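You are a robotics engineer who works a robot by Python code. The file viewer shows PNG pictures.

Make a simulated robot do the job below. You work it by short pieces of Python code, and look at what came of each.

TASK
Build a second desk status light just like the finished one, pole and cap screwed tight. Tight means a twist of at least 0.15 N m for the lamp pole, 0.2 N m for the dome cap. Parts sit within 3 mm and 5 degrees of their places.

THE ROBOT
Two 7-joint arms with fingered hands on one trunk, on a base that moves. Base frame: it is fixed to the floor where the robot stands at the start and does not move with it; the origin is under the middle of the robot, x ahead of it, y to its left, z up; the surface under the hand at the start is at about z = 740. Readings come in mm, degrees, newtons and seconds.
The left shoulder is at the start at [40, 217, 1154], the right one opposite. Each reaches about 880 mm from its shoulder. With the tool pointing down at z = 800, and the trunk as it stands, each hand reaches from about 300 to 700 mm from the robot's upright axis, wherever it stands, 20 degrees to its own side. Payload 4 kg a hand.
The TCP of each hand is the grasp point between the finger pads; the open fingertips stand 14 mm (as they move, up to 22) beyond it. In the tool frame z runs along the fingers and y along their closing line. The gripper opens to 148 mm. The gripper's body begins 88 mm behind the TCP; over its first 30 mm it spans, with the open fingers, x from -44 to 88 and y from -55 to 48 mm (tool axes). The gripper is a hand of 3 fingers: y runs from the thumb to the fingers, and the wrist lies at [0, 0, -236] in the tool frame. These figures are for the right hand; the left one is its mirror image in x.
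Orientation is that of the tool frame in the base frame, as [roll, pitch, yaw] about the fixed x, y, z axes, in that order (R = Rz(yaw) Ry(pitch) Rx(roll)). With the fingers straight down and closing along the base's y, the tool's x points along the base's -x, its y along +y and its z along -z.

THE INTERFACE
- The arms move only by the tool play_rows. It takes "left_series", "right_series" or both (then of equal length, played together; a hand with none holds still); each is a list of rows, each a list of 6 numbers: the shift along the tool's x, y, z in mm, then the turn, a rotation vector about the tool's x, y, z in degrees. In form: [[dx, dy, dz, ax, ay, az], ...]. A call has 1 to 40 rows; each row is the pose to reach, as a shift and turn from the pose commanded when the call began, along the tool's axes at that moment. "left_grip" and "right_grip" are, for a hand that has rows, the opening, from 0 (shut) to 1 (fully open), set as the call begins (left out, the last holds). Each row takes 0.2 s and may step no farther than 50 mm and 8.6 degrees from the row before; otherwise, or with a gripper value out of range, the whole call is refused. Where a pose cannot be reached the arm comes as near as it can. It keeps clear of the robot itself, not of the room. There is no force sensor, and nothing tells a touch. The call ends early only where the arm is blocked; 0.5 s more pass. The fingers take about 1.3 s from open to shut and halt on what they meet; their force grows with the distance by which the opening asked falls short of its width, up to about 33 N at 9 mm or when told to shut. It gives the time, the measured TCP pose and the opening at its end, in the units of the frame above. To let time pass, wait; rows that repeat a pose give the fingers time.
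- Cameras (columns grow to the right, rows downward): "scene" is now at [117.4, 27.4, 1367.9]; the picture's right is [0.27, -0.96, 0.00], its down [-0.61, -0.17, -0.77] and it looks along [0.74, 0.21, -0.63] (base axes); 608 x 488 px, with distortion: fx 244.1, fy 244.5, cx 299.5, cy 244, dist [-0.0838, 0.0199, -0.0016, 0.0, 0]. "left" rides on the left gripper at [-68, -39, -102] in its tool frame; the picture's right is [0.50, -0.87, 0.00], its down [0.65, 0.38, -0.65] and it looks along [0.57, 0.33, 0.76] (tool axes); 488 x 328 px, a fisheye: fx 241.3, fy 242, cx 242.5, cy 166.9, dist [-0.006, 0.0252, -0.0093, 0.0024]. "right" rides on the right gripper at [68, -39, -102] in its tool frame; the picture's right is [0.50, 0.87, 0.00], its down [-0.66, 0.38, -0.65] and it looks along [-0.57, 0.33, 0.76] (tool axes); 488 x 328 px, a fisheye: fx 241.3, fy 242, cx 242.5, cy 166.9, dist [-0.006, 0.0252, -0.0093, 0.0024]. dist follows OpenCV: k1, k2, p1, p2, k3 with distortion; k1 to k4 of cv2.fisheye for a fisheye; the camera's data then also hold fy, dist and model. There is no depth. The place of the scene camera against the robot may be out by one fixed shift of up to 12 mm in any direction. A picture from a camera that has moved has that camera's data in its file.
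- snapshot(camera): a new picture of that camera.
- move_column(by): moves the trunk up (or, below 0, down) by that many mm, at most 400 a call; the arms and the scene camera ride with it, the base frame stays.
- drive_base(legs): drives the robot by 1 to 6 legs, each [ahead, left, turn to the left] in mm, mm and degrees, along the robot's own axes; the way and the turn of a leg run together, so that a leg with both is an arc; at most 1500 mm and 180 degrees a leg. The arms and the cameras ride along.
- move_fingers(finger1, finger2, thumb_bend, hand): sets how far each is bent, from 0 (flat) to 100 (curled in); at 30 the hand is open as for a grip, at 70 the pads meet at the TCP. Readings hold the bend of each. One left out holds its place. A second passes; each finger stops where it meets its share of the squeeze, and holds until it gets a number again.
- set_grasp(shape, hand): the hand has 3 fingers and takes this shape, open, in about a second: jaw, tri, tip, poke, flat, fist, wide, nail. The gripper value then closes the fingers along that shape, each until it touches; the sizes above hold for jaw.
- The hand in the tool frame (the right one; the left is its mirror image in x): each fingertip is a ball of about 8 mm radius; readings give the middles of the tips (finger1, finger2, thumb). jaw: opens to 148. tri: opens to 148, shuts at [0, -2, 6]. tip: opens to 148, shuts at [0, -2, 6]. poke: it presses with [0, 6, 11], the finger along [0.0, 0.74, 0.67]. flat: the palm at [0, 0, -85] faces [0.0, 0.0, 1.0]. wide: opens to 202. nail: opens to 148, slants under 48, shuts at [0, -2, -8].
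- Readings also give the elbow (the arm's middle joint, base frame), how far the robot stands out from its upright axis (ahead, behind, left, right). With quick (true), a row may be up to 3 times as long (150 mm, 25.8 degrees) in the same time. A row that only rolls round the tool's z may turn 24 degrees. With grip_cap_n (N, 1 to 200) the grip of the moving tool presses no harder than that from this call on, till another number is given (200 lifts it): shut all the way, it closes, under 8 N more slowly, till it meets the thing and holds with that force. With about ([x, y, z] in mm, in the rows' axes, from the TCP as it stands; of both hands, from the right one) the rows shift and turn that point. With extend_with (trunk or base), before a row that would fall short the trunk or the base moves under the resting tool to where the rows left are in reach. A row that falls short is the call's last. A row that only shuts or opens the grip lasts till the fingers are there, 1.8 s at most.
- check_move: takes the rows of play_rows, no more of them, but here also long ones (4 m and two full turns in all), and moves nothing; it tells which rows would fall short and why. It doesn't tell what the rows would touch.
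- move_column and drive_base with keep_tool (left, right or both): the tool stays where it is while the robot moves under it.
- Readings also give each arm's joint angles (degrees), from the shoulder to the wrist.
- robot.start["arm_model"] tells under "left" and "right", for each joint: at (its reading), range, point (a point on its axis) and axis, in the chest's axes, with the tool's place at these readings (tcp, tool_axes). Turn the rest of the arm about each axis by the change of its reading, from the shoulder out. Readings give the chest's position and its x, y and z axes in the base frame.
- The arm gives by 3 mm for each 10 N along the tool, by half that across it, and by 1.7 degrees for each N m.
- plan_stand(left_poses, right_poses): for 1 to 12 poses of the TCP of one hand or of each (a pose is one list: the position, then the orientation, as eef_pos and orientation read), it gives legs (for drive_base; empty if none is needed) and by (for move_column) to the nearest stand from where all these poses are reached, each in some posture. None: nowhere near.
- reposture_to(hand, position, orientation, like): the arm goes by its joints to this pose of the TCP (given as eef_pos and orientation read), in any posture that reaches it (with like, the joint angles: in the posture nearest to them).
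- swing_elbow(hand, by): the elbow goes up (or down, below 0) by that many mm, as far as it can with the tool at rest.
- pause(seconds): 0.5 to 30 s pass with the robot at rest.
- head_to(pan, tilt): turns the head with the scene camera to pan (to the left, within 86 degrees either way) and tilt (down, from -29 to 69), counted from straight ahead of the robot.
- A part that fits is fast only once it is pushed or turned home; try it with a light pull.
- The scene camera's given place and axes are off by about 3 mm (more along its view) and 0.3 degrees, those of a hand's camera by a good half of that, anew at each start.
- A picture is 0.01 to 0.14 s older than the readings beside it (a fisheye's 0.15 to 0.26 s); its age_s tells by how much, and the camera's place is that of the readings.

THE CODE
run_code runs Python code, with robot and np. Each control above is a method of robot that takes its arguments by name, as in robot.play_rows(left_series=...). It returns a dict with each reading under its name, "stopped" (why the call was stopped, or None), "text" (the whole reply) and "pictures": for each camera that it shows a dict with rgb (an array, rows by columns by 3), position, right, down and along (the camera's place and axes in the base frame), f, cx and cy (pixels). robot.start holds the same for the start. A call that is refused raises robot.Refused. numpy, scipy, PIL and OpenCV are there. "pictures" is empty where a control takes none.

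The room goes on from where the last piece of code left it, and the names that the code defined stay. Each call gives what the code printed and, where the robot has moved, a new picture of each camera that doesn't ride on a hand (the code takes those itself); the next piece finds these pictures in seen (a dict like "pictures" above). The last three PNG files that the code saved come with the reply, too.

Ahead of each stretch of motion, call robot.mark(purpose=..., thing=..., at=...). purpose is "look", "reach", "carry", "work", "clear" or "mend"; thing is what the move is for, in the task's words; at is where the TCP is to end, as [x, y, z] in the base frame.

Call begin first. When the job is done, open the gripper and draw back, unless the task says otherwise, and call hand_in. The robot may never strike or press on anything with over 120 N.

Request:
begin()

```text
The code runs in /workdir/runs/start0.
time: 0.0
left_eef_pos: [219.2, 564.9, 974.2]
left_orientation: [-179.9, -0.1, 179.9]
left_grip_width: 148.0
left_shape: jaw
left_bend: [30.0, 30.0, 30.0]
left_fingertips: [[-71.5, 40.9, 6.4], [71.6, 41.0, 6.1], [0.7, -81.8, 6.2]]
left_joint angles: [87.6, 16.8, 77.0, 117.4, -47.4, -129.7, 2.4]
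left_elbow: [382.5, 349.8, 1147.3]
right_eef_pos: [451.8, -37.2, 987.7]
right_orientation: [-180.0, -0.1, -180.0]
right_grip_width: 147.9
right_shape: jaw
right_bend: [30.0, 30.0, 30.0]
right_fingertips: [[71.3, 40.8, 5.7], [-71.1, 40.7, 6.7], [0.1, -82.0, 6.4]]
right_joint angles: [103.2, 19.5, -94.4, 103.9, -111.4, 105.4, 140.3]
right_elbow: [384.8, -309.5, 1232.0]
trunk travel left (down, up): [-325.0, 181.0]
robot x, y, heading: [-2.5, -0.3, -0.2]
stands out: [533.0, 276.0, 619.0, 366.0]
chest position: [5.2, 1.6, 1152.7]
chest axes: [[1.0, 0.0, -0.0044], [0.0, 1.0, -0.0013], [0.0044, 0.0013, 1.0]]
head pan, tilt: [15.7, 39.1]
at 0 s; pictures: scene
```

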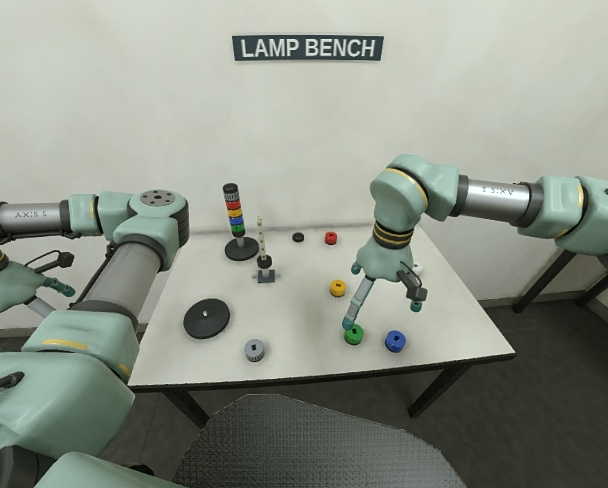

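```python
from PIL import Image
import cv2, pickle
print(robot.start.keys())
print(robot.start["arm_model"])
def save(p,name,box=None,s=2):
    im=Image.fromarray(p['rgb'])
    if box: im=im.crop(box)
    im=im.resize((int(im.width*s),int(im.height*s)),Image.LANCZOS); im.save(name)
r=robot.snapshot(camera='scene'); S0=r['pictures']['scene']
print({k:v for k,v in S0.items() if k!='rgb'})
save(S0,'a.png',(160,160,460,390),4)
R0=robot.snapshot(camera='right')['pictures']['right']; save(R0,'b.png')
L0=robot.snapshot(camera='left')['pictures']['left']; save(L0,'c.png')
print({k:v for k,v in R0.items() if k!='rgb'})
```

```text
dict_keys(['stopped', 'text', 'time', 'left_eef_pos', 'left_orientation', 'left_grip_width', 'left_shape', 'left_bend', 'left_fingertips', 'left_joint angles', 'left_elbow', 'right_eef_pos', 'right_orientation', 'right_grip_width', 'right_shape', 'right_bend', 'right_fingertips', 'right_joint angles', 'right_elbow', 'trunk travel left (down, up)', 'robot x, y, heading', 'stands out', 'chest position', 'chest axes', 'head pan, tilt', 'pictures', 'arm_model'])
{'left': {'at': [87.62, 16.82, 77.02, 117.35, -47.39, -129.72, 2.35], 'range': [[-66.0, 170.0], [-23.0, 147.0], [-147.0, 147.0], [2.0, 144.0], [-164.0, 164.0], [-164.0, 164.0], [-172.0, 172.0]], 'point': [[34.9, 144.9, 1.2], [34.9, 215.1, 1.3], [139.7, 246.8, -2.6], [376.1, 348.8, -4.5], [337.2, 431.2, 17.9], [208.3, 562.5, 60.5], [208.6, 562.6, 5.5]], 'axis': [[0.0, -1.0, -0.0013], [0.0372, -0.0013, 0.9993], [-0.9566, -0.2894, 0.0352], [0.1012, -0.2162, 0.9711], [0.6823, -0.6953, -0.2259], [0.862, -0.0377, 0.5055], [-0.0063, -0.0017, 1.0]], 'slides': [False, False, False, False, False, False, False], 'tcp': [209.8, 562.9, -175.1], 'tool_axes': [[-1.0, 0.0014, -0.0063], [0.0014, 1.0, 0.0017], [0.0063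, 0.0017, -1.0]]}, 'right': {'at': [103.19, 19.54, -94.38, 103.9, -111.36, 105.4, 140.29], 'range': [[-66.0, 170.0], [-23.0, 147.0], [-147.0, 147.0], [2.0, 144.0], [-164.0, 164.0], [-164.0, 164.0], [-172.0, 172.0]], 'point': [[34.9, -147.9, 0.8], [34.9, -218.0, 0.7], [135.4, -254.7, 24.7], [380.0, -312.1, 80.7], [419.1, -226.8, 82.8], [440.3, -39.4, 73.7], [440.7, -39.2, 18.7]], 'axis': [[0.0, -1.0, -0.0013], [0.2324, 0.0013, -0.9726], [0.9166, -0.3348, 0.2186], [-0.2069, 0.0707, 0.9758], [0.1119, 0.9925, -0.0482], [-0.6626, 0.5541, -0.5039], [0.0073, 0.0021, -1.0]], 'slides': [False, False, False, False, False, False, False], 'tcp': [442.0, -38.9, -162.0], 'tool_axes': [[-1.0, -0.0002, -0.0073], [-0.0002, 1.0, 0.002], [0.0073, 0.0021, -1.0]]}}
{'position': array([ 117.4,   27.4, 1367.9]), 'right': array([ 0.2704, -0.9628,  0.    ]), 'down': array([-0.6104, -0.1715, -0.7733]), 'along': array([ 0.7445,  0.209 , -0.6341]), 'f': 244.1, 'cx': 299.5, 'cy': 244.0, 'fy': 244.5, 'dist': array([-0.0838,  0.0199, -0.0016,  0.    ,  0.    ]), 'model': 'radial', 'age_s': 0.027}
{'position': array([ 382.8,  -74.6, 1089.3]), 'right': array([-4.993e-01,  8.663e-01,  4.000e-04]), 'down': array([0.6569, 0.3784, 0.6523]), 'along': array([ 0.565 ,  0.3259, -0.7581]), 'f': 241.3, 'cx': 242.5, 'cy': 166.9, 'fy': 242.0, 'dist': array([-0.006 ,  0.0252, -0.0093,  0.0024]), 'model': 'fisheye', 'age_s': 0.23}
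at 0 s; pictures: a.png, b.png, c.png
```

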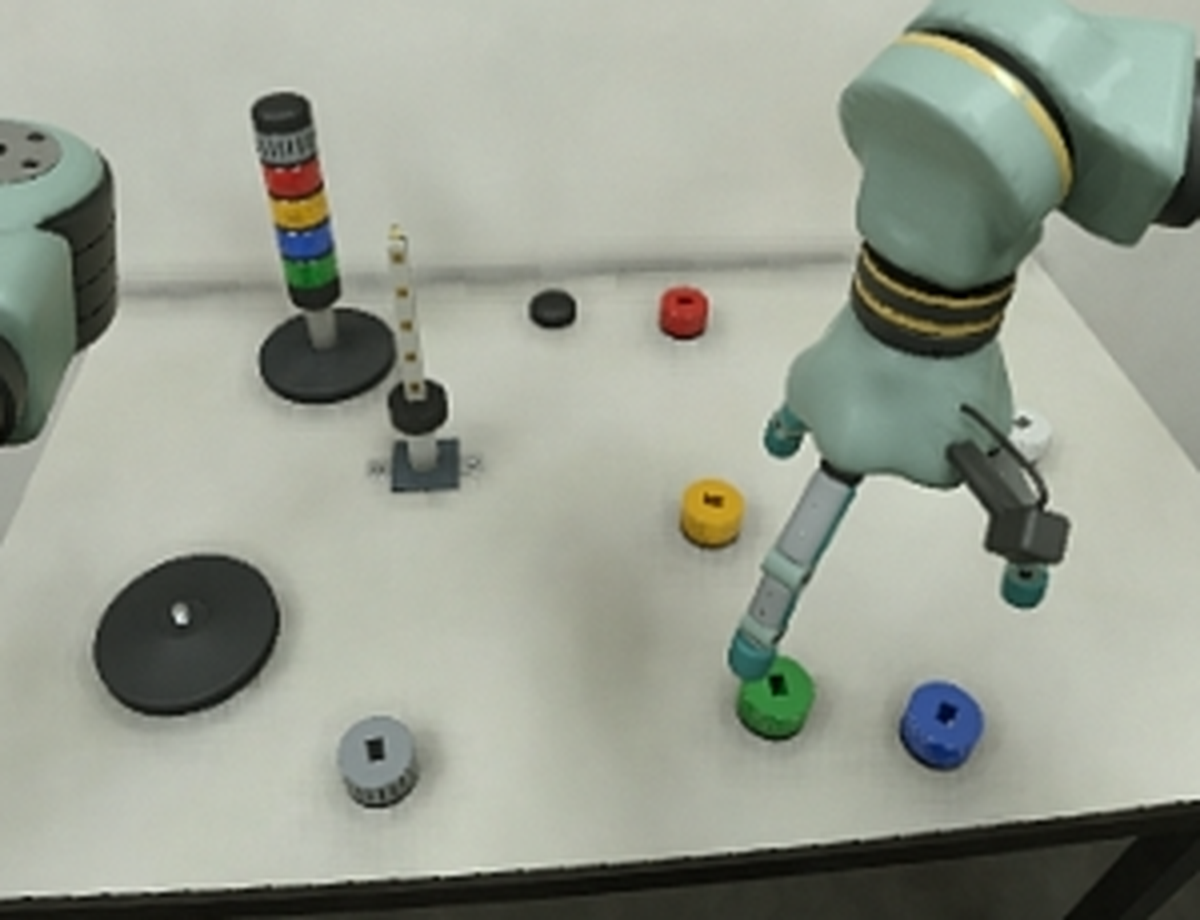

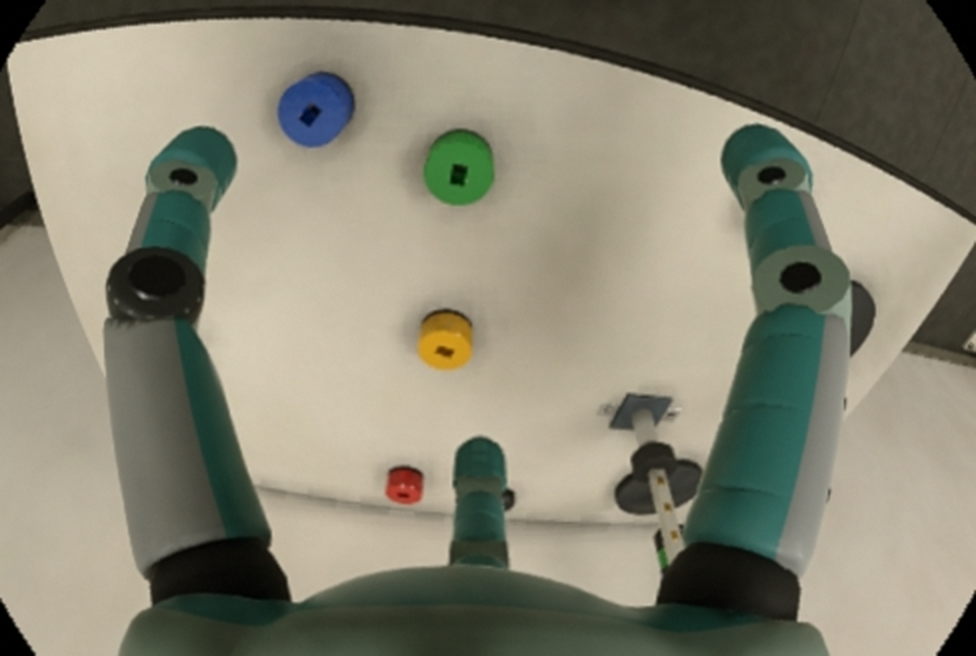

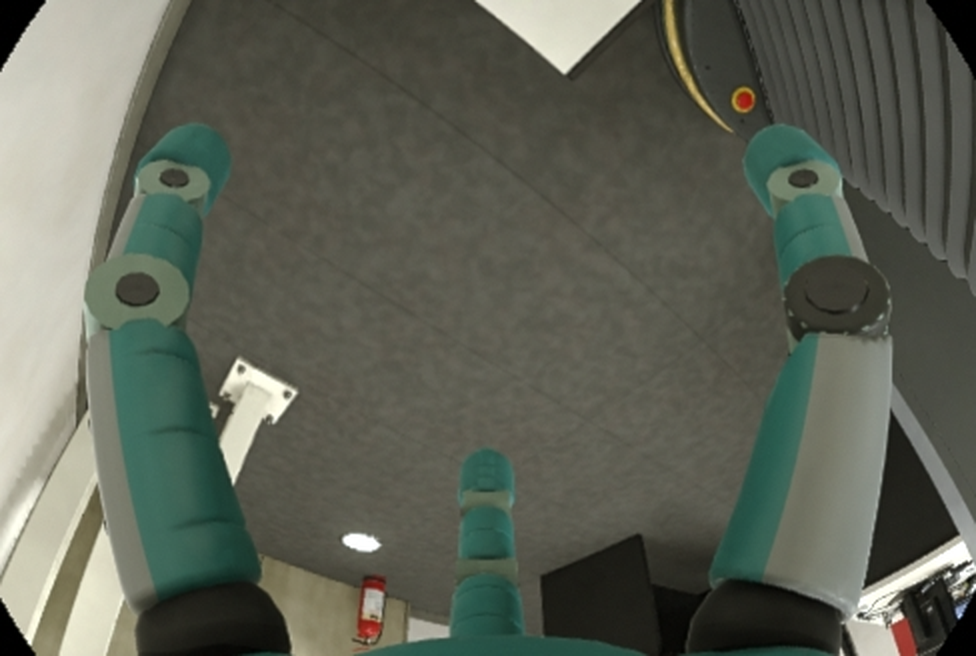

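```python
from scipy.spatial.transform import Rotation as Rot
def Kof(p): return np.array([[p['f'],0,p['cx']],[0,p.get('fy',p['f']),p['cy']],[0,0,1.]])
def Rc(p):
    M=np.array([p['right'],p['down'],p['along']],float).T
    u,_,vt=np.linalg.svd(M); return u@vt
def ray(p,uv):
    uv=np.array(uv,float).reshape(-1,1,2)
    if p['model']=='fisheye': n=cv2.fisheye.undistortPoints(uv,Kof(p),np.array(p['dist'],float))
    else: n=cv2.undistortPointsIter(uv,Kof(p),np.array(p['dist'],float),None,None,(3,50,1e-9))
    n=n.reshape(-1,2); d=np.c_[n,np.ones(len(n))]@Rc(p).T
    d/=np.linalg.norm(d,axis=1)[:,None]
    return d[0] if len(d)==1 else d
def onz(p,uv,z):
    d=np.atleast_2d(ray(p,uv)); o=np.array(p['position'],float)
    q=o+d*((z-o[2])/d[:,2])[:,None]
    return q[0] if len(q)==1 else q
def proj(p,X):
    X=np.atleast_2d(np.array(X,float)); c=(X-np.array(p['position']))@Rc(p)
    if p['model']=='fisheye':
        r=np.hypot(c[:,0],c[:,1]); th=np.arctan2(r,c[:,2]); k=p['dist']
        td=th*(1+k[0]*th**2+k[1]*th**4+k[2]*th**6+k[3]*th**8)
        s=td/np.maximum(r,1e-9)
        uv=np.c_[p['f']*c[:,0]*s+p['cx'],p['fy']*c[:,1]*s+p['cy']]
    else:
        uv=cv2.projectPoints(c.reshape(-1,1,3),np.zeros(3),np.zeros(3),Kof(p),np.array(p['dist'],float))[0].reshape(-1,2)
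    return uv[0] if len(uv)==1 else uv
def tri(obs):
    A=np.zeros((3,3));b=np.zeros(3)
    for p,uv in obs:
        d=ray(p,uv);M=np.eye(3)-np.outer(d,d);A+=M;b+=M@np.array(p['position'])
    X=np.linalg.solve(A,b)
    return X,[np.round(proj(p,X)-np.array(uv),1) for p,uv in obs]
np.set_printoptions(precision=1,suppress=True,linewidth=160)
def s4(u,v): return (160+(u+.5)/4-.5,160+(v+.5)/4-.5)
def r2(u,v): return ((u+.5)/2-.5,(v+.5)/2-.5)
for n,a,b in [('green',(778,684),(459,175)),('blue',(946,712),(310,115)),('yellow',(713,499),(445,351)),('red',(684,299),(404,492)),('standbolt',(474,464),(606,410)),('standbolt2',(377,467),(673,411))]:
    print(n,tri([(S0,s4(*a)),(R0,r2(*b))]))
for n,a,z in [('grey',(375,748),768),('base stud',(180,608),770),('cap',(552,303),755),('white',(1022,422),768),('stand',(424,463),755),('fin',(322,345),755),('tablecorner',(0,895),740)]:
    print(n,onz(S0,s4(*a),z))
save(S0,'a.png',(205,175,305,295),9)
save(S0,'b.png',(170,285,290,375),9)
save(R0,'c.png',(280,180,400,300),8)
```

```text
green (array([511.2, -22.4, 752. ]), [array([0.5, 0.7]), array([0.5, 1.3])])
blue (array([ 514.2, -138.1,  760.6]), [array([1.4, 0.5]), array([2.2, 1.5])])
yellow (array([679.4,  50.7, 743. ]), [array([-0.,  0.]), array([-0.,  0.])])
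red (array([958.8, 124.2, 736.8]), [array([ 0.1, -0.2]), array([ 0.3, -0.3])])
standbolt (array([684.7, 266.7, 722.2]), [array([ 0.1, -0.7]), array([ 0.3, -0.9])])
standbolt2 (array([648.1, 346.1, 726.2]), [array([-0.1,  0.5]), array([-0.2,  0.8])])
grey [385.3 226.9 768. ]
base stud [443.4 407.7 770. ]
cap [889.  252.1 755. ]
white [ 818.6 -204.2  768. ]
stand [642.2 295.6 755. ]
fin [762.4 451.6 755. ]
tablecorner [239. 420. 740.]
at 0 s; pictures: a.png, b.png, c.png
```

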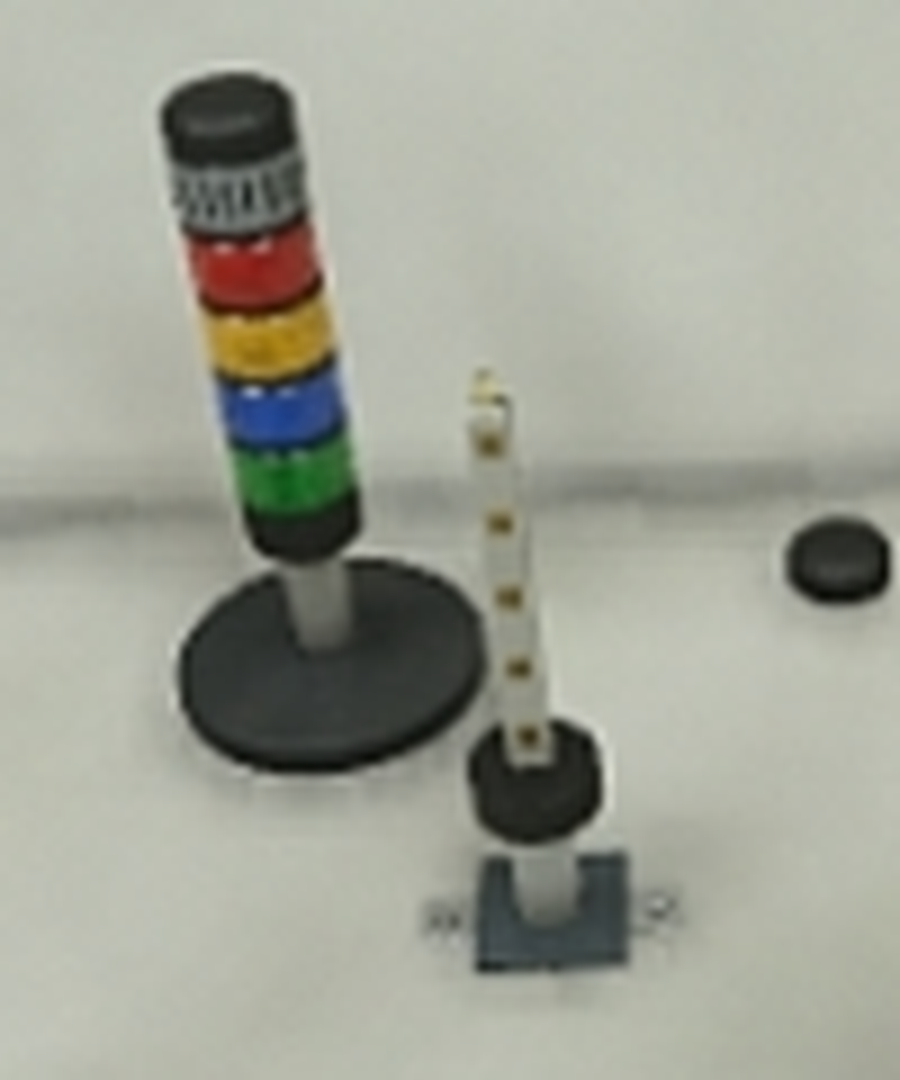

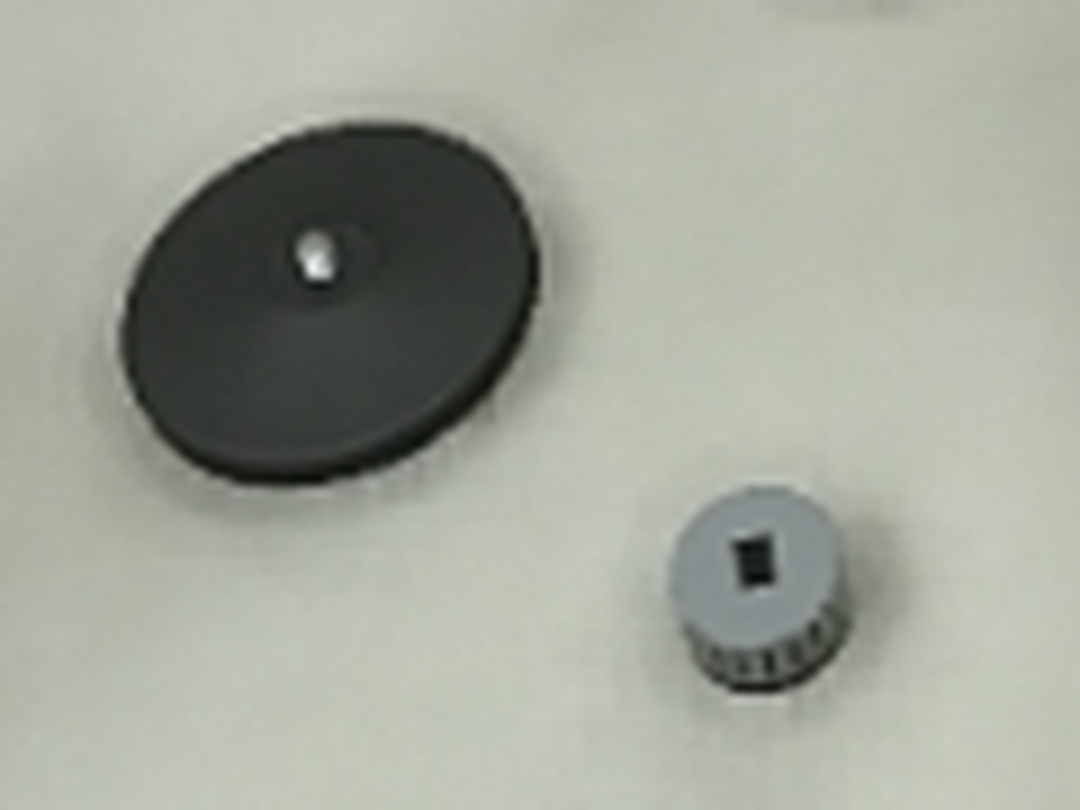

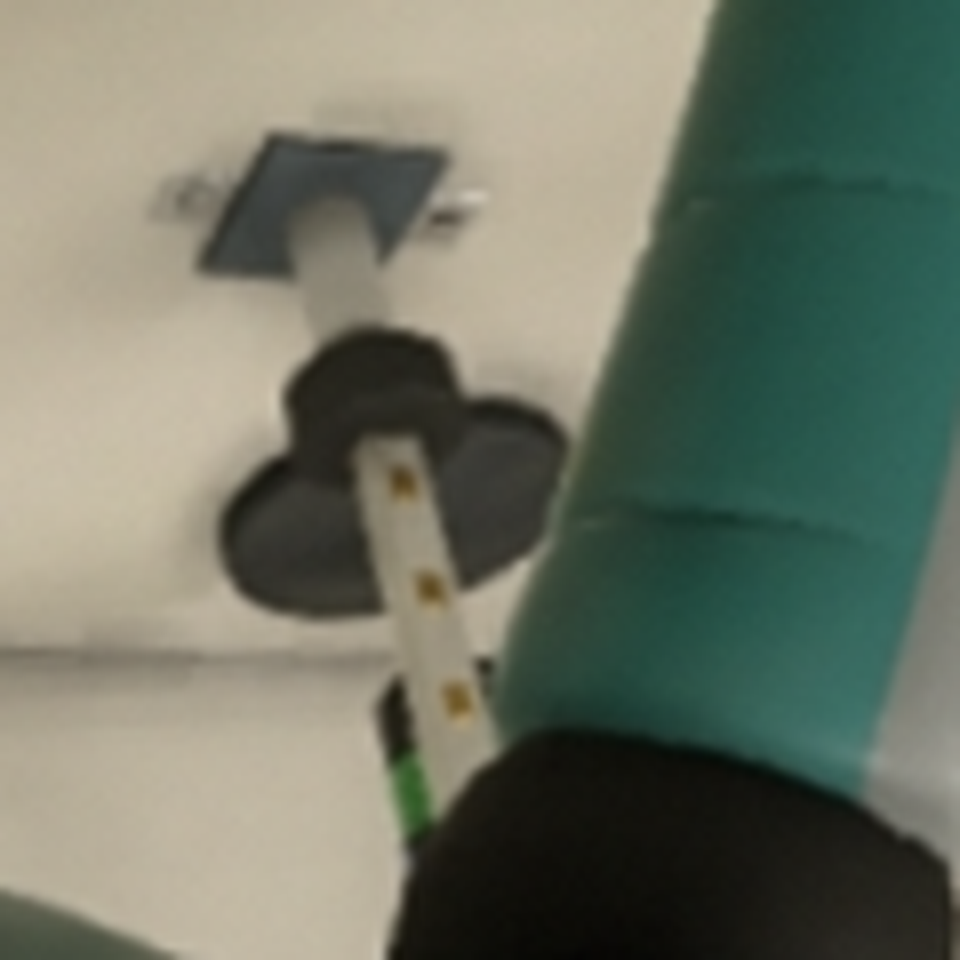

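```python
from PIL import ImageDraw
def Rof(o): return Rot.from_euler('xyz',o,degrees=True).as_matrix()
def tips(r,h): return np.array(r[h+'_eef_pos'])+np.array(r[h+'_fingertips'])@Rof(r[h+'_orientation']).T
def over(p,name,box,s,pts=(),lines=(),gain=1.0,gamma=1.0):
    a=p['rgb']
    if gain!=1 or gamma!=1: a=np.clip(255*(a/255.*gain)**gamma,0,255).astype(np.uint8)
    if box is None: box=(0,0,a.shape[1],a.shape[0])
    box=tuple(int(round(b)) for b in box)
    im=Image.fromarray(a).crop(box); im=im.resize((int(im.width*s),int(im.height*s)),Image.BICUBIC); d=ImageDraw.Draw(im)
    f=lambda uv:((uv[0]-box[0]+.5)*s-.5,(uv[1]-box[1]+.5)*s-.5)
    for X in pts:
        u,v=f(proj(p,X)); d.line([u-5,v,u+5,v],fill=(255,0,255)); d.line([u,v-5,u,v+5],fill=(255,0,255))
    for L in lines:
        d.line([f(q) for q in np.atleast_2d(proj(p,L))],fill=(255,0,255))
    if name: im.save(name)
    return im
def circ(c,r,n=48):
    t=np.linspace(0,2*np.pi,n+1); return np.c_[c[0]+r*np.cos(t),c[1]+r*np.sin(t),np.full(n+1,c[2])]
st=robot.start
over(S0,'a.png',(330,230,440,345),8,pts=list(tips(st,'right'))+[R0['position']])
over(S0,'b.png',(0,235,100,335),8,pts=list(tips(st,'left'))+[L0['position']])
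over(R0,'c.png',None,2,pts=list(tips(st,'right')))
for uv in [(129,386),(515,353),(188,236),(418,223),(300,377)]:
    print(uv,onz(S0,uv,735))
print(onz(L0,r2(568,76),735), onz(R0,r2(8,45),735))
print(onz(S0,[(245,396),(300,402),(380,425),(430,450),(205,425),(180,465)],900))
```

```text
(129, 386) [210.2 493.1 735. ]
(515, 353) [ 562.1 -468.4  735. ]
(188, 236) [781.8 715.9 735. ]
(418, 223) [1158.  -254.9  735. ]
(300, 377) [357.1  93.4 735. ]
[204.9 507.6 735. ] [ 563.1 -475.8  735. ]
[[ 235.9  160.   900. ]
 [ 253.5   64.7  900. ]
 [ 253.5  -71.   900. ]
 [ 237.7 -148.3  900. ]
 [ 175.5  204.2  900. ]
 [ 118.2  212.6  900. ]]
at 0 s; pictures: a.png, b.png, c.png
```

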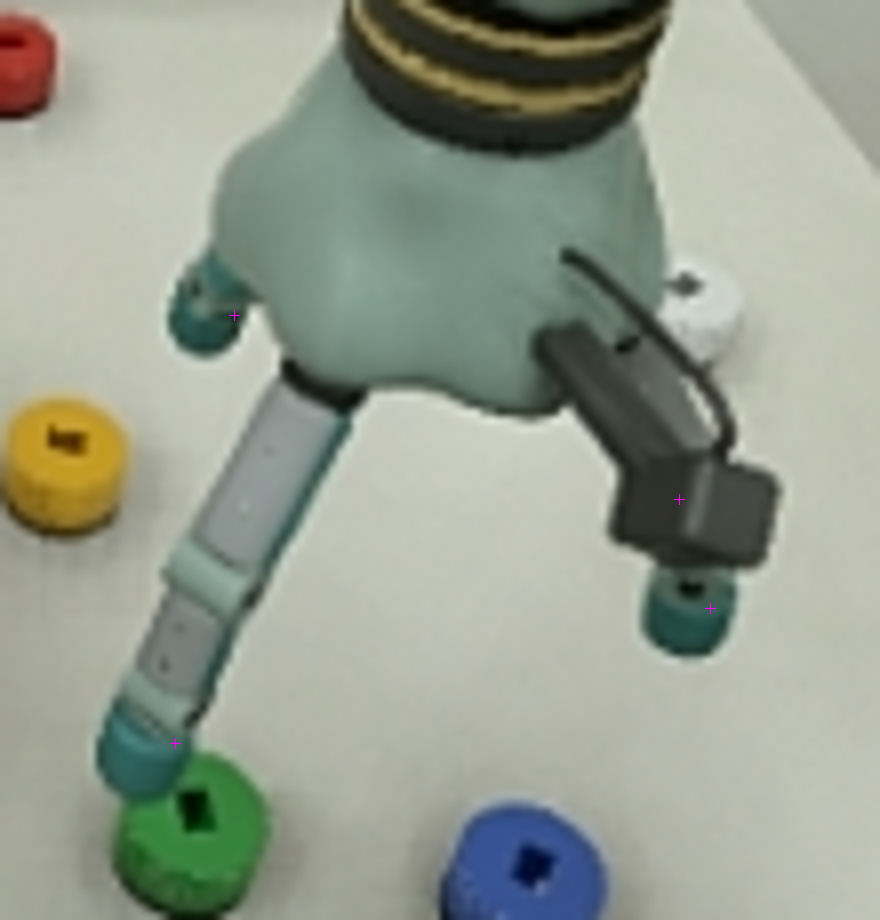

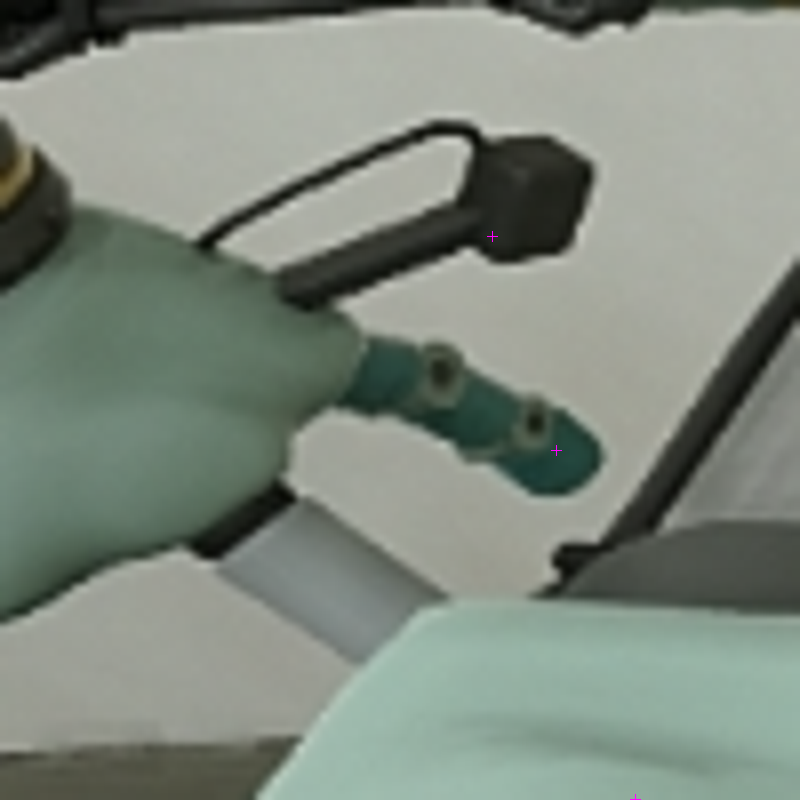

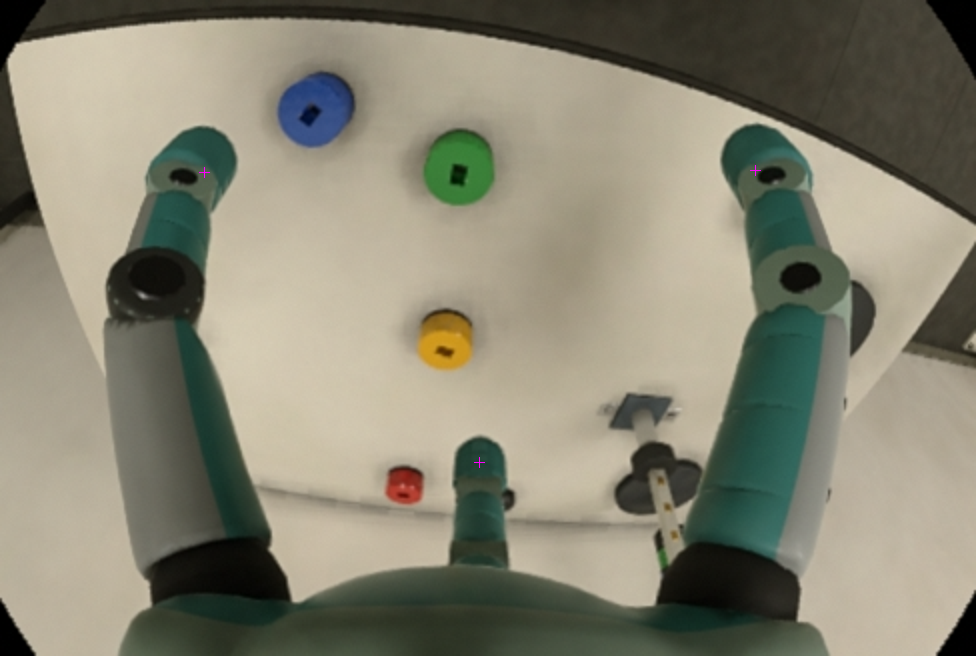

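```python
def D(yaw=0): return [180,0,180+yaw]
tests={'red':[935,115,755],'cap':[915,255,750],'yellow':[670,45,755],'green':[505,-25,755],'blue':[514,-140,755],'grey':[390,225,755],'poletop':[655,300,1000],'basetop':[450,405,1060]}
for n,p in tests.items():
    for h in ['left','right']:
        try:
            r=robot.plan_stand(**{h+'_poses':[p+D(20)]})
            print(n,h,r['text'][:200].replace('\n',' | '))
        except Exception as e: print(n,h,'ERR',e)
over(L0,'a.png',None,2,gamma=0.6)
over(S0,'b.png',None,2,gamma=0.6)
```

```text
red left legs: [[225.0, -75.0, 0.0], [0.0, 0.0, -60.0]] | by: -300.0
red right legs: [[225.0, -150.0, 0.0], [0.0, 0.0, 90.0]] | by: -300.0
cap left legs: [[225.0, -75.0, 0.0], [0.0, 0.0, -60.0]] | by: -300.0
cap right legs: [[150.0, 75.0, 0.0], [0.0, 0.0, 90.0]] | by: -300.0
yellow left legs: [[150.0, -150.0, 0.0]] | by: 0.0
yellow right legs: [[150.0, 0.0, 0.0], [0.0, 0.0, 15.0]] | by: 0.0
green left legs: [[0.0, 0.0, -15.0]] | by: 0.0
green right legs: [] | by: -100.0
blue left legs: [[75.0, -150.0, 0.0]] | by: 0.0
blue right legs: [] | by: 0.0
grey left legs: [] | by: 0.0
grey right legs: [[75.0, 75.0, 0.0]] | by: 0.0
poletop left legs: [[75.0, 0.0, 0.0], [0.0, 0.0, -15.0]] | by: 0.0
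poletop right legs: [[0.0, 150.0, 0.0], [0.0, 0.0, 60.0]] | by: 0.0
basetop left legs: [] | by: 0.0
basetop right legs: [[75.0, 150.0, 0.0], [0.0, 0.0, 30.0]] | by: 0.0
at 0 s; pictures: scene, a.png, b.png
```

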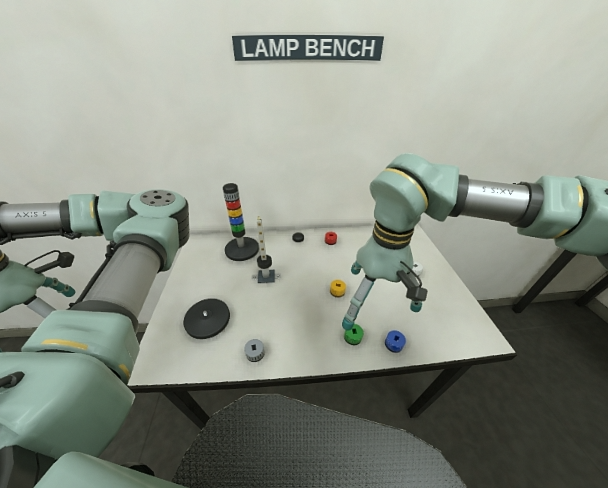

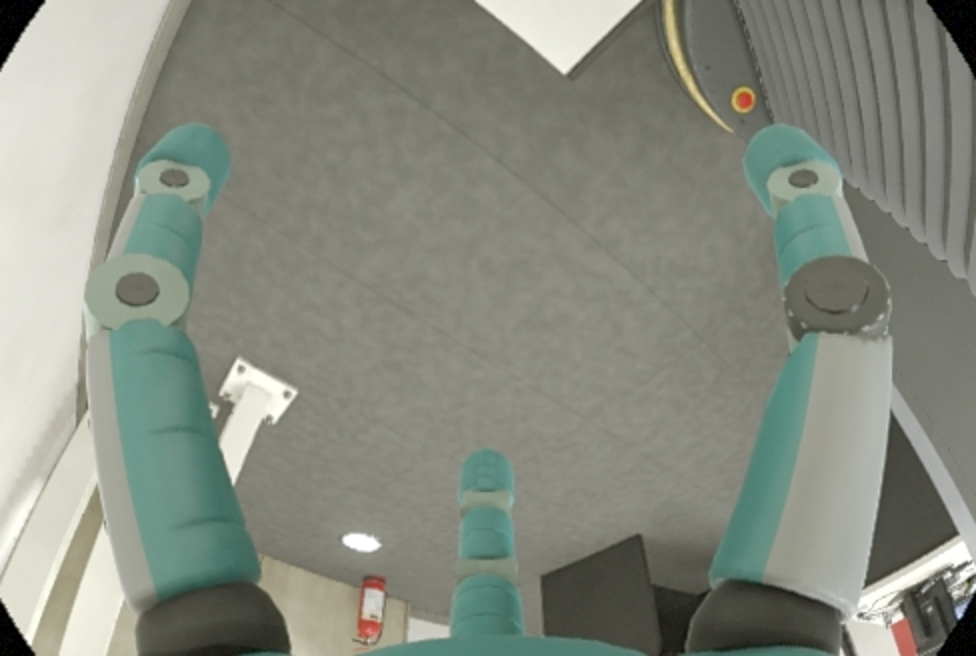

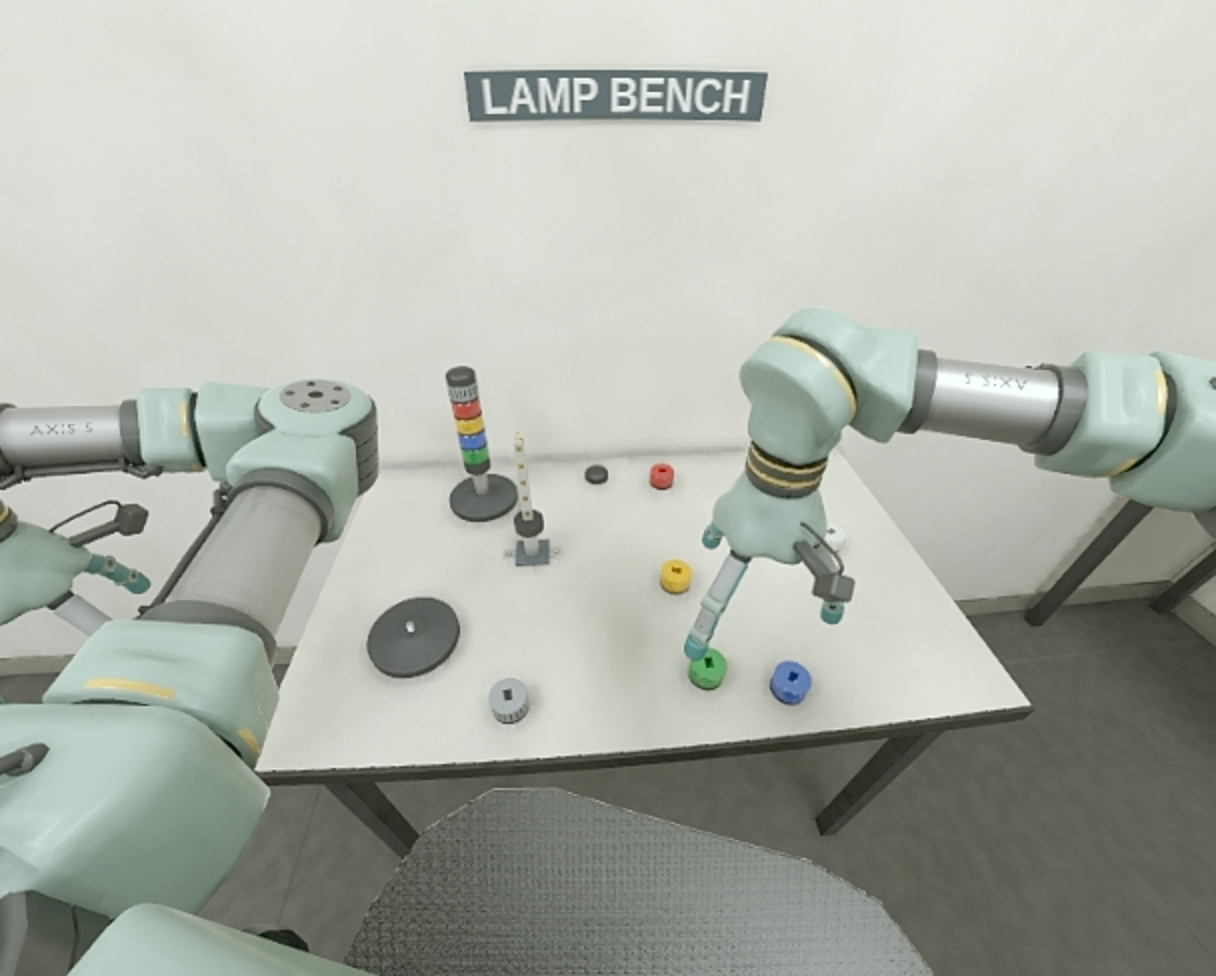

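```python
o=np.array(L0['position']); print(o)
for uv in [(737,0),(750,50),(768,110),(850,185),(880,225),(920,255),(975,290),(657,0),(665,50),(690,100),(730,133)]:
    d=ray(L0,r2(*uv)); 
    t=-(o[:2]@d[:2])/(d[:2]@d[:2]); q=o+t*d
    print(uv,q,round(np.hypot(*q[:2])), onz(L0,r2(*uv),150))
AM=robot.start['arm_model']
def chest_of(r):
    C=np.array(r['chest axes']).T; u,_,vt=np.linalg.svd(C); return np.array(r['chest position']),u@vt
def fk(h,q,full=False):
    m=AM[h]; R=np.eye(3); t=np.zeros(3); P=[];A=[]
    for i in range(7):
        a=np.array(m['axis'][i]);a/=np.linalg.norm(a);p=np.array(m['point'][i])
        P.append(R@p+t);A.append(R@a)
        Ri=Rot.from_rotvec(a*np.radians(q[i]-m['at'][i])).as_matrix()
        t=t+R@(p-Ri@p);R=R@Ri
    T=np.array(m['tool_axes']).T; u,_,vt=np.linalg.svd(T)
    pos=R@np.array(m['tcp'])+t
    return (pos,R@u@vt,np.array(P),np.array(A)) if full else (pos,R@u@vt)
cp,cR=chest_of(st)
for h in ['left','right']:
    p,R,P,A=fk(h,st[h+'_joint angles'],True); print(cp+cR@p,st[h+'_eef_pos']); print(P@cR.T+cp)
    print(np.linalg.norm(P[3]-P[1]),np.linalg.norm(P[5]-P[3]))
    p,R,P,A=fk(h,[0,0,0,0,0,0,0],True); print(p,P,A,R)
```

```text
[ 286.   527.  1075.5]
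(737, 0) [ 20.3 -10.  -85.2] 23 [ 74.1  98.8 150. ]
(750, 50) [-71.   53.6  32.8] 89 [-30.9 106.8 150. ]
(768, 110) [-130.5  140.6  228.9] 192 [-169.3  104.6  150. ]
(850, 185) [-141.   167.5  530.6] 219 [-439.2  -83.6  150. ]
(880, 225) [-146.2  184.6  626.3] 236 [-604.5 -178.3  150. ]
(920, 255) [-144.3  177.7  704.5] 229 [-787.4 -344.5  150. ]
(975, 290) [-138.7  160.8  790.6] 212 [-1093.5  -662.5   150. ]
(657, 0) [ -12.3    7.  -691.7] 14 [129.8 254.7 150. ]
(665, 50) [-123.1  125.5 -426.4] 176 [ 33.9 279.6 150. ]
(690, 100) [-153.4  218.3  -30.8] 267 [-81.6 268.7 150. ]
(730, 133) [-154.6  227.4  209.5] 275 [-184.9  206.8  150. ]
[214.1 564.2 976. ] [219.2, 564.9, 974.2]
[[  40.1  146.5 1153.6]
 [  40.1  216.7 1153.6]
 [ 144.9  248.4 1149.1]
 [ 381.3  350.3 1146. ]
 [ 342.5  432.7 1168.5]
 [ 213.7  563.9 1211.6]
 [ 213.8  564.  1156.6]]
366.5061652063298 279.37345855124573
[  38.7  216.3 -877.3] [[  34.9  144.9    1.2]
 [  34.9  215.1    1.3]
 [  35.3  215.2 -108.3]
 [  66.5  215.6 -363.8]
 [  36.8  215.7 -452.9]
 [  37.6  216.  -641.7]
 [  37.9  216.1 -696.7]] [[ 0.  -1.  -0. ]
 [ 1.  -0.   0. ]
 [-0.  -0.   1. ]
 [ 0.  -1.  -0. ]
 [-0.  -0.   1. ]
 [-0.  -0.9  0.5]
 [-0.  -0.   1. ]] [[-0.  1.  0.]
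 [ 1.  0.  0.]
 [ 0.  0. -1.]]
[446.5 -37.4 988.7] [451.8, -37.2, 987.7]
[[  40.1 -146.3 1153.5]
 [  40.1 -216.4 1153.5]
 [ 140.7 -253.  1177.2]
 [ 385.6 -310.1 1232.2]
 [ 424.7 -224.8 1234. ]
 [ 445.7  -37.4 1224.5]
 [ 445.9  -37.3 1169.4]]
366.5362455988473 279.3749820206786
[  38.7 -216.9 -878. ] [[  34.9 -147.9    0.8]
 [  34.9 -218.     0.7]
 [  35.4 -217.9 -108.9]
 [  66.5 -217.5 -364.5]
 [  36.9 -217.4 -453.5]
 [  37.8 -217.1 -642.3]
 [  38.  -217.1 -697.3]] [[ 0.  -1.  -0. ]
 [-1.   0.  -0. ]
 [ 0.   0.  -1. ]
 [-0.  -1.  -0. ]
 [ 0.   0.  -1. ]
 [ 0.  -0.9 -0.5]
 [ 0.   0.  -1. ]] [[-0.  1.  0.]
 [ 1. -0.  0.]
 [ 0.  0. -1.]]
at 0 s; pictures: none, as the robot has not moved
```

```python
from scipy.optimize import least_squares
def Rz(a): return Rot.from_euler('z',a,degrees=True).as_matrix()
def Rdown(yaw): return Rz(yaw)@np.diag([-1.,1,-1])
def eul(R): return list(Rot.from_matrix(R).as_euler('xyz',degrees=True))
TU=np.array([np.cos(np.radians(20)),np.sin(np.radians(20)),0]);TV=np.array([-TU[1],TU[0],0])
def stand(u,v,hd,z=1152.7):
    c=u*TU+v*TV; R=Rz(hd); return c+R@np.array([7.7,1.9,0])+np.array([0,0,z]),R
def ik(h,ch,pos,R,q0,w=0.02):
    cp,cR=ch; pl=cR.T@(np.array(pos)-cp); Rl=cR.T@R; rg=np.array(AM[h]['range'])
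    q=np.clip(np.array(q0,float),rg[:,0]+1,rg[:,1]-1)
    for it in range(60):
        p,Rr,P,A=fk(h,q,True)
        e=np.r_[pl-p,200*Rot.from_matrix(Rl@Rr.T).as_rotvec()]
        if np.linalg.norm(e)<0.3: break
        J=np.r_[np.cross(A,p-P).T,200*A.T]
        for k in range(3):
            dq=np.degrees(J.T@np.linalg.solve(J@J.T+50*np.eye(6),e))
            bad=((q+dq>rg[:,1]-1)&(q>rg[:,1]-1.5))|((q+dq<rg[:,0]+1)&(q<rg[:,0]+1.5))
            if not bad.any(): break
            J[:,bad]=0
        dq*=min(1,20/np.abs(dq).max()); q=np.clip(q+dq,rg[:,0]+1,rg[:,1]-1)
    return q,np.linalg.norm(e),cp+cR@P[3]
W={'red':[935,110,755],'cap':[915,250,750],'yellow':[670,40,755],'green':[505,-30,755],'blue':[514,-145,755],'grey':[390,220,755],'pole':[655,295,950],'basetop':[450,400,1060]}
for u,v,rel in [(150,0,45),(150,-50,45),(150,-50,60),(150,-100,60),(150,-100,70),(160,-150,70),(120,50,30)]:
    cp,cR=stand(u,v,20+rel); sh=cp+cR@np.array([35,-218,0]); sl=cp+cR@np.array([35,215,0])
    print((u,v,rel),{n:int(np.hypot(*(np.array(p)-sh)[:2])) for n,p in W.items()},'L-base',int(np.hypot(*(np.array(W['basetop'])-sl)[:2])))
print(onz(L0,r2(260,385),0),onz(L0,r2(370,640),0))
for nm,kw in [('work',dict(right_poses=[W['pole']+D(60),W['basetop']+D(60),W['green']+D(60),W['yellow']+D(60)])),
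              ('far',dict(right_poses=[W['red']+D(60),W['cap']+D(60)])),
              ('far2',dict(right_poses=[W['red']+D(0),W['cap']+D(0),W['grey']+D(60)])),
              ('far3',dict(right_poses=[W['cap']+D(0),W['basetop']+D(60)]))]:
    print(nm,robot.plan_stand(**kw)['text'])
```

```text
(150, 0, 45) {'red': 590, 'cap': 613, 'yellow': 317, 'green': 152, 'blue': 214, 'grey': 224, 'pole': 421, 'basetop': 412} L-base 534
(150, -50, 45) {'red': 584, 'cap': 619, 'yellow': 310, 'green': 134, 'blue': 171, 'grey': 268, 'pole': 444, 'basetop': 455} L-base 540
(150, -50, 60) {'red': 565, 'cap': 588, 'yellow': 293, 'green': 132, 'blue': 205, 'grey': 211, 'pole': 398, 'basetop': 397} L-base 589
(150, -100, 60) {'red': 559, 'cap': 594, 'yellow': 285, 'green': 109, 'blue': 159, 'grey': 258, 'pole': 422, 'basetop': 441} L-base 602
(150, -100, 70) {'red': 554, 'cap': 580, 'yellow': 281, 'green': 117, 'blue': 190, 'grey': 219, 'pole': 395, 'basetop': 404} L-base 633
(160, -150, 70) {'red': 539, 'cap': 577, 'yellow': 265, 'green': 88, 'blue': 139, 'grey': 264, 'pole': 413, 'basetop': 444} L-base 642
(120, 50, 30) {'red': 658, 'cap': 681, 'yellow': 385, 'green': 216, 'blue': 258, 'grey': 258, 'pole': 481, 'basetop': 448} L-base 512
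[-327.  1802.1    0. ] [-3407.7  3979.5     0. ]
work legs: [[75.0, 150.0, 0.0], [0.0, 0.0, 30.0]]
by: 0.0
far legs: [[150.0, 75.0, 0.0], [0.0, 0.0, 90.0]]
by: -300.0
far2 legs: [[225.0, -150.0, 0.0], [0.0, 0.0, 90.0]]
by: -300.0
far3 legs: [[150.0, 75.0, 0.0], [0.0, 0.0, 90.0]]
by: -300.0
at 0 s; pictures: scene
```

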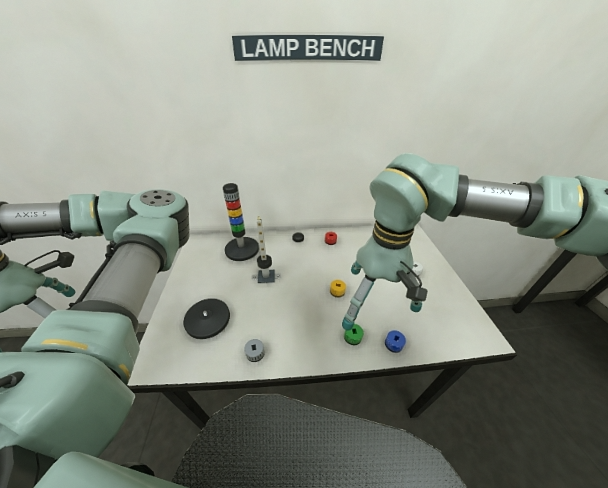

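```python
robot.mark(purpose='reach',thing='lamp pole',at=[433,410,988])
r=robot.drive_base(legs=[[85,115,45]]); print(r['text'])
r=robot.head_to(pan=-20,tilt=50); print(r['head pan, tilt'])
cur=r
def snap(c):
    global cur
    r=robot.snapshot(camera=c); p=r['pictures'][c]; p['r']={k:v for k,v in r.items() if k!='pictures'}; p['cam']=c; cur=r; return p
S1=snap('scene');R1=snap('right');L1=snap('left')
over(S1,'a.png',None,2);over(R1,'b.png',None,2);over(L1,'c.png',None,2,gamma=.7)
print(R1['r'].keys())
```

```text
time: 2.9
left_eef_pos: [-218.3, 683.8, 973.5]
left_orientation: [-179.8, -0.1, -134.5]
left_grip_width: 148.0
left_shape: jaw
left_bend: [30.0, 30.0, 30.0]
left_fingertips: [[-71.5, 40.9, 6.4], [71.6, 41.0, 6.1], [0.7, -81.8, 6.2]]
left_joint angles: [87.6, 16.8, 77.1, 117.2, -47.4, -129.7, 2.5]
left_elbow: [52.9, 649.1, 1146.8]
right_eef_pos: [374.9, 430.9, 987.3]
right_orientation: [-179.9, -0.2, -134.3]
right_grip_width: 147.9
right_shape: jaw
right_bend: [30.0, 30.0, 30.0]
right_fingertips: [[71.3, 40.8, 5.7], [-71.1, 40.7, 6.7], [0.1, -82.0, 6.4]]
right_joint angles: [103.2, 19.5, -94.4, 103.8, -111.3, 105.4, 140.2]
right_elbow: [525.0, 190.8, 1234.2]
trunk travel left (down, up): [-325.0, 181.0]
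robot x, y, heading: [34.5, 132.6, 45.9]
stands out: [533.0, 276.0, 620.0, 365.0]
chest position: [36.6, 137.0, 1153.6]
chest axes: [[0.6983, 0.7158, -0.0045], [-0.7158, 0.6983, -0.0017], [0.0019, 0.0045, 1.0]]
head pan, tilt: [15.7, 39.1]
[-19.9, 50.1]
dict_keys(['stopped', 'text', 'taken'])
at 4 s; pictures: scene, a.png, b.png, c.png
```

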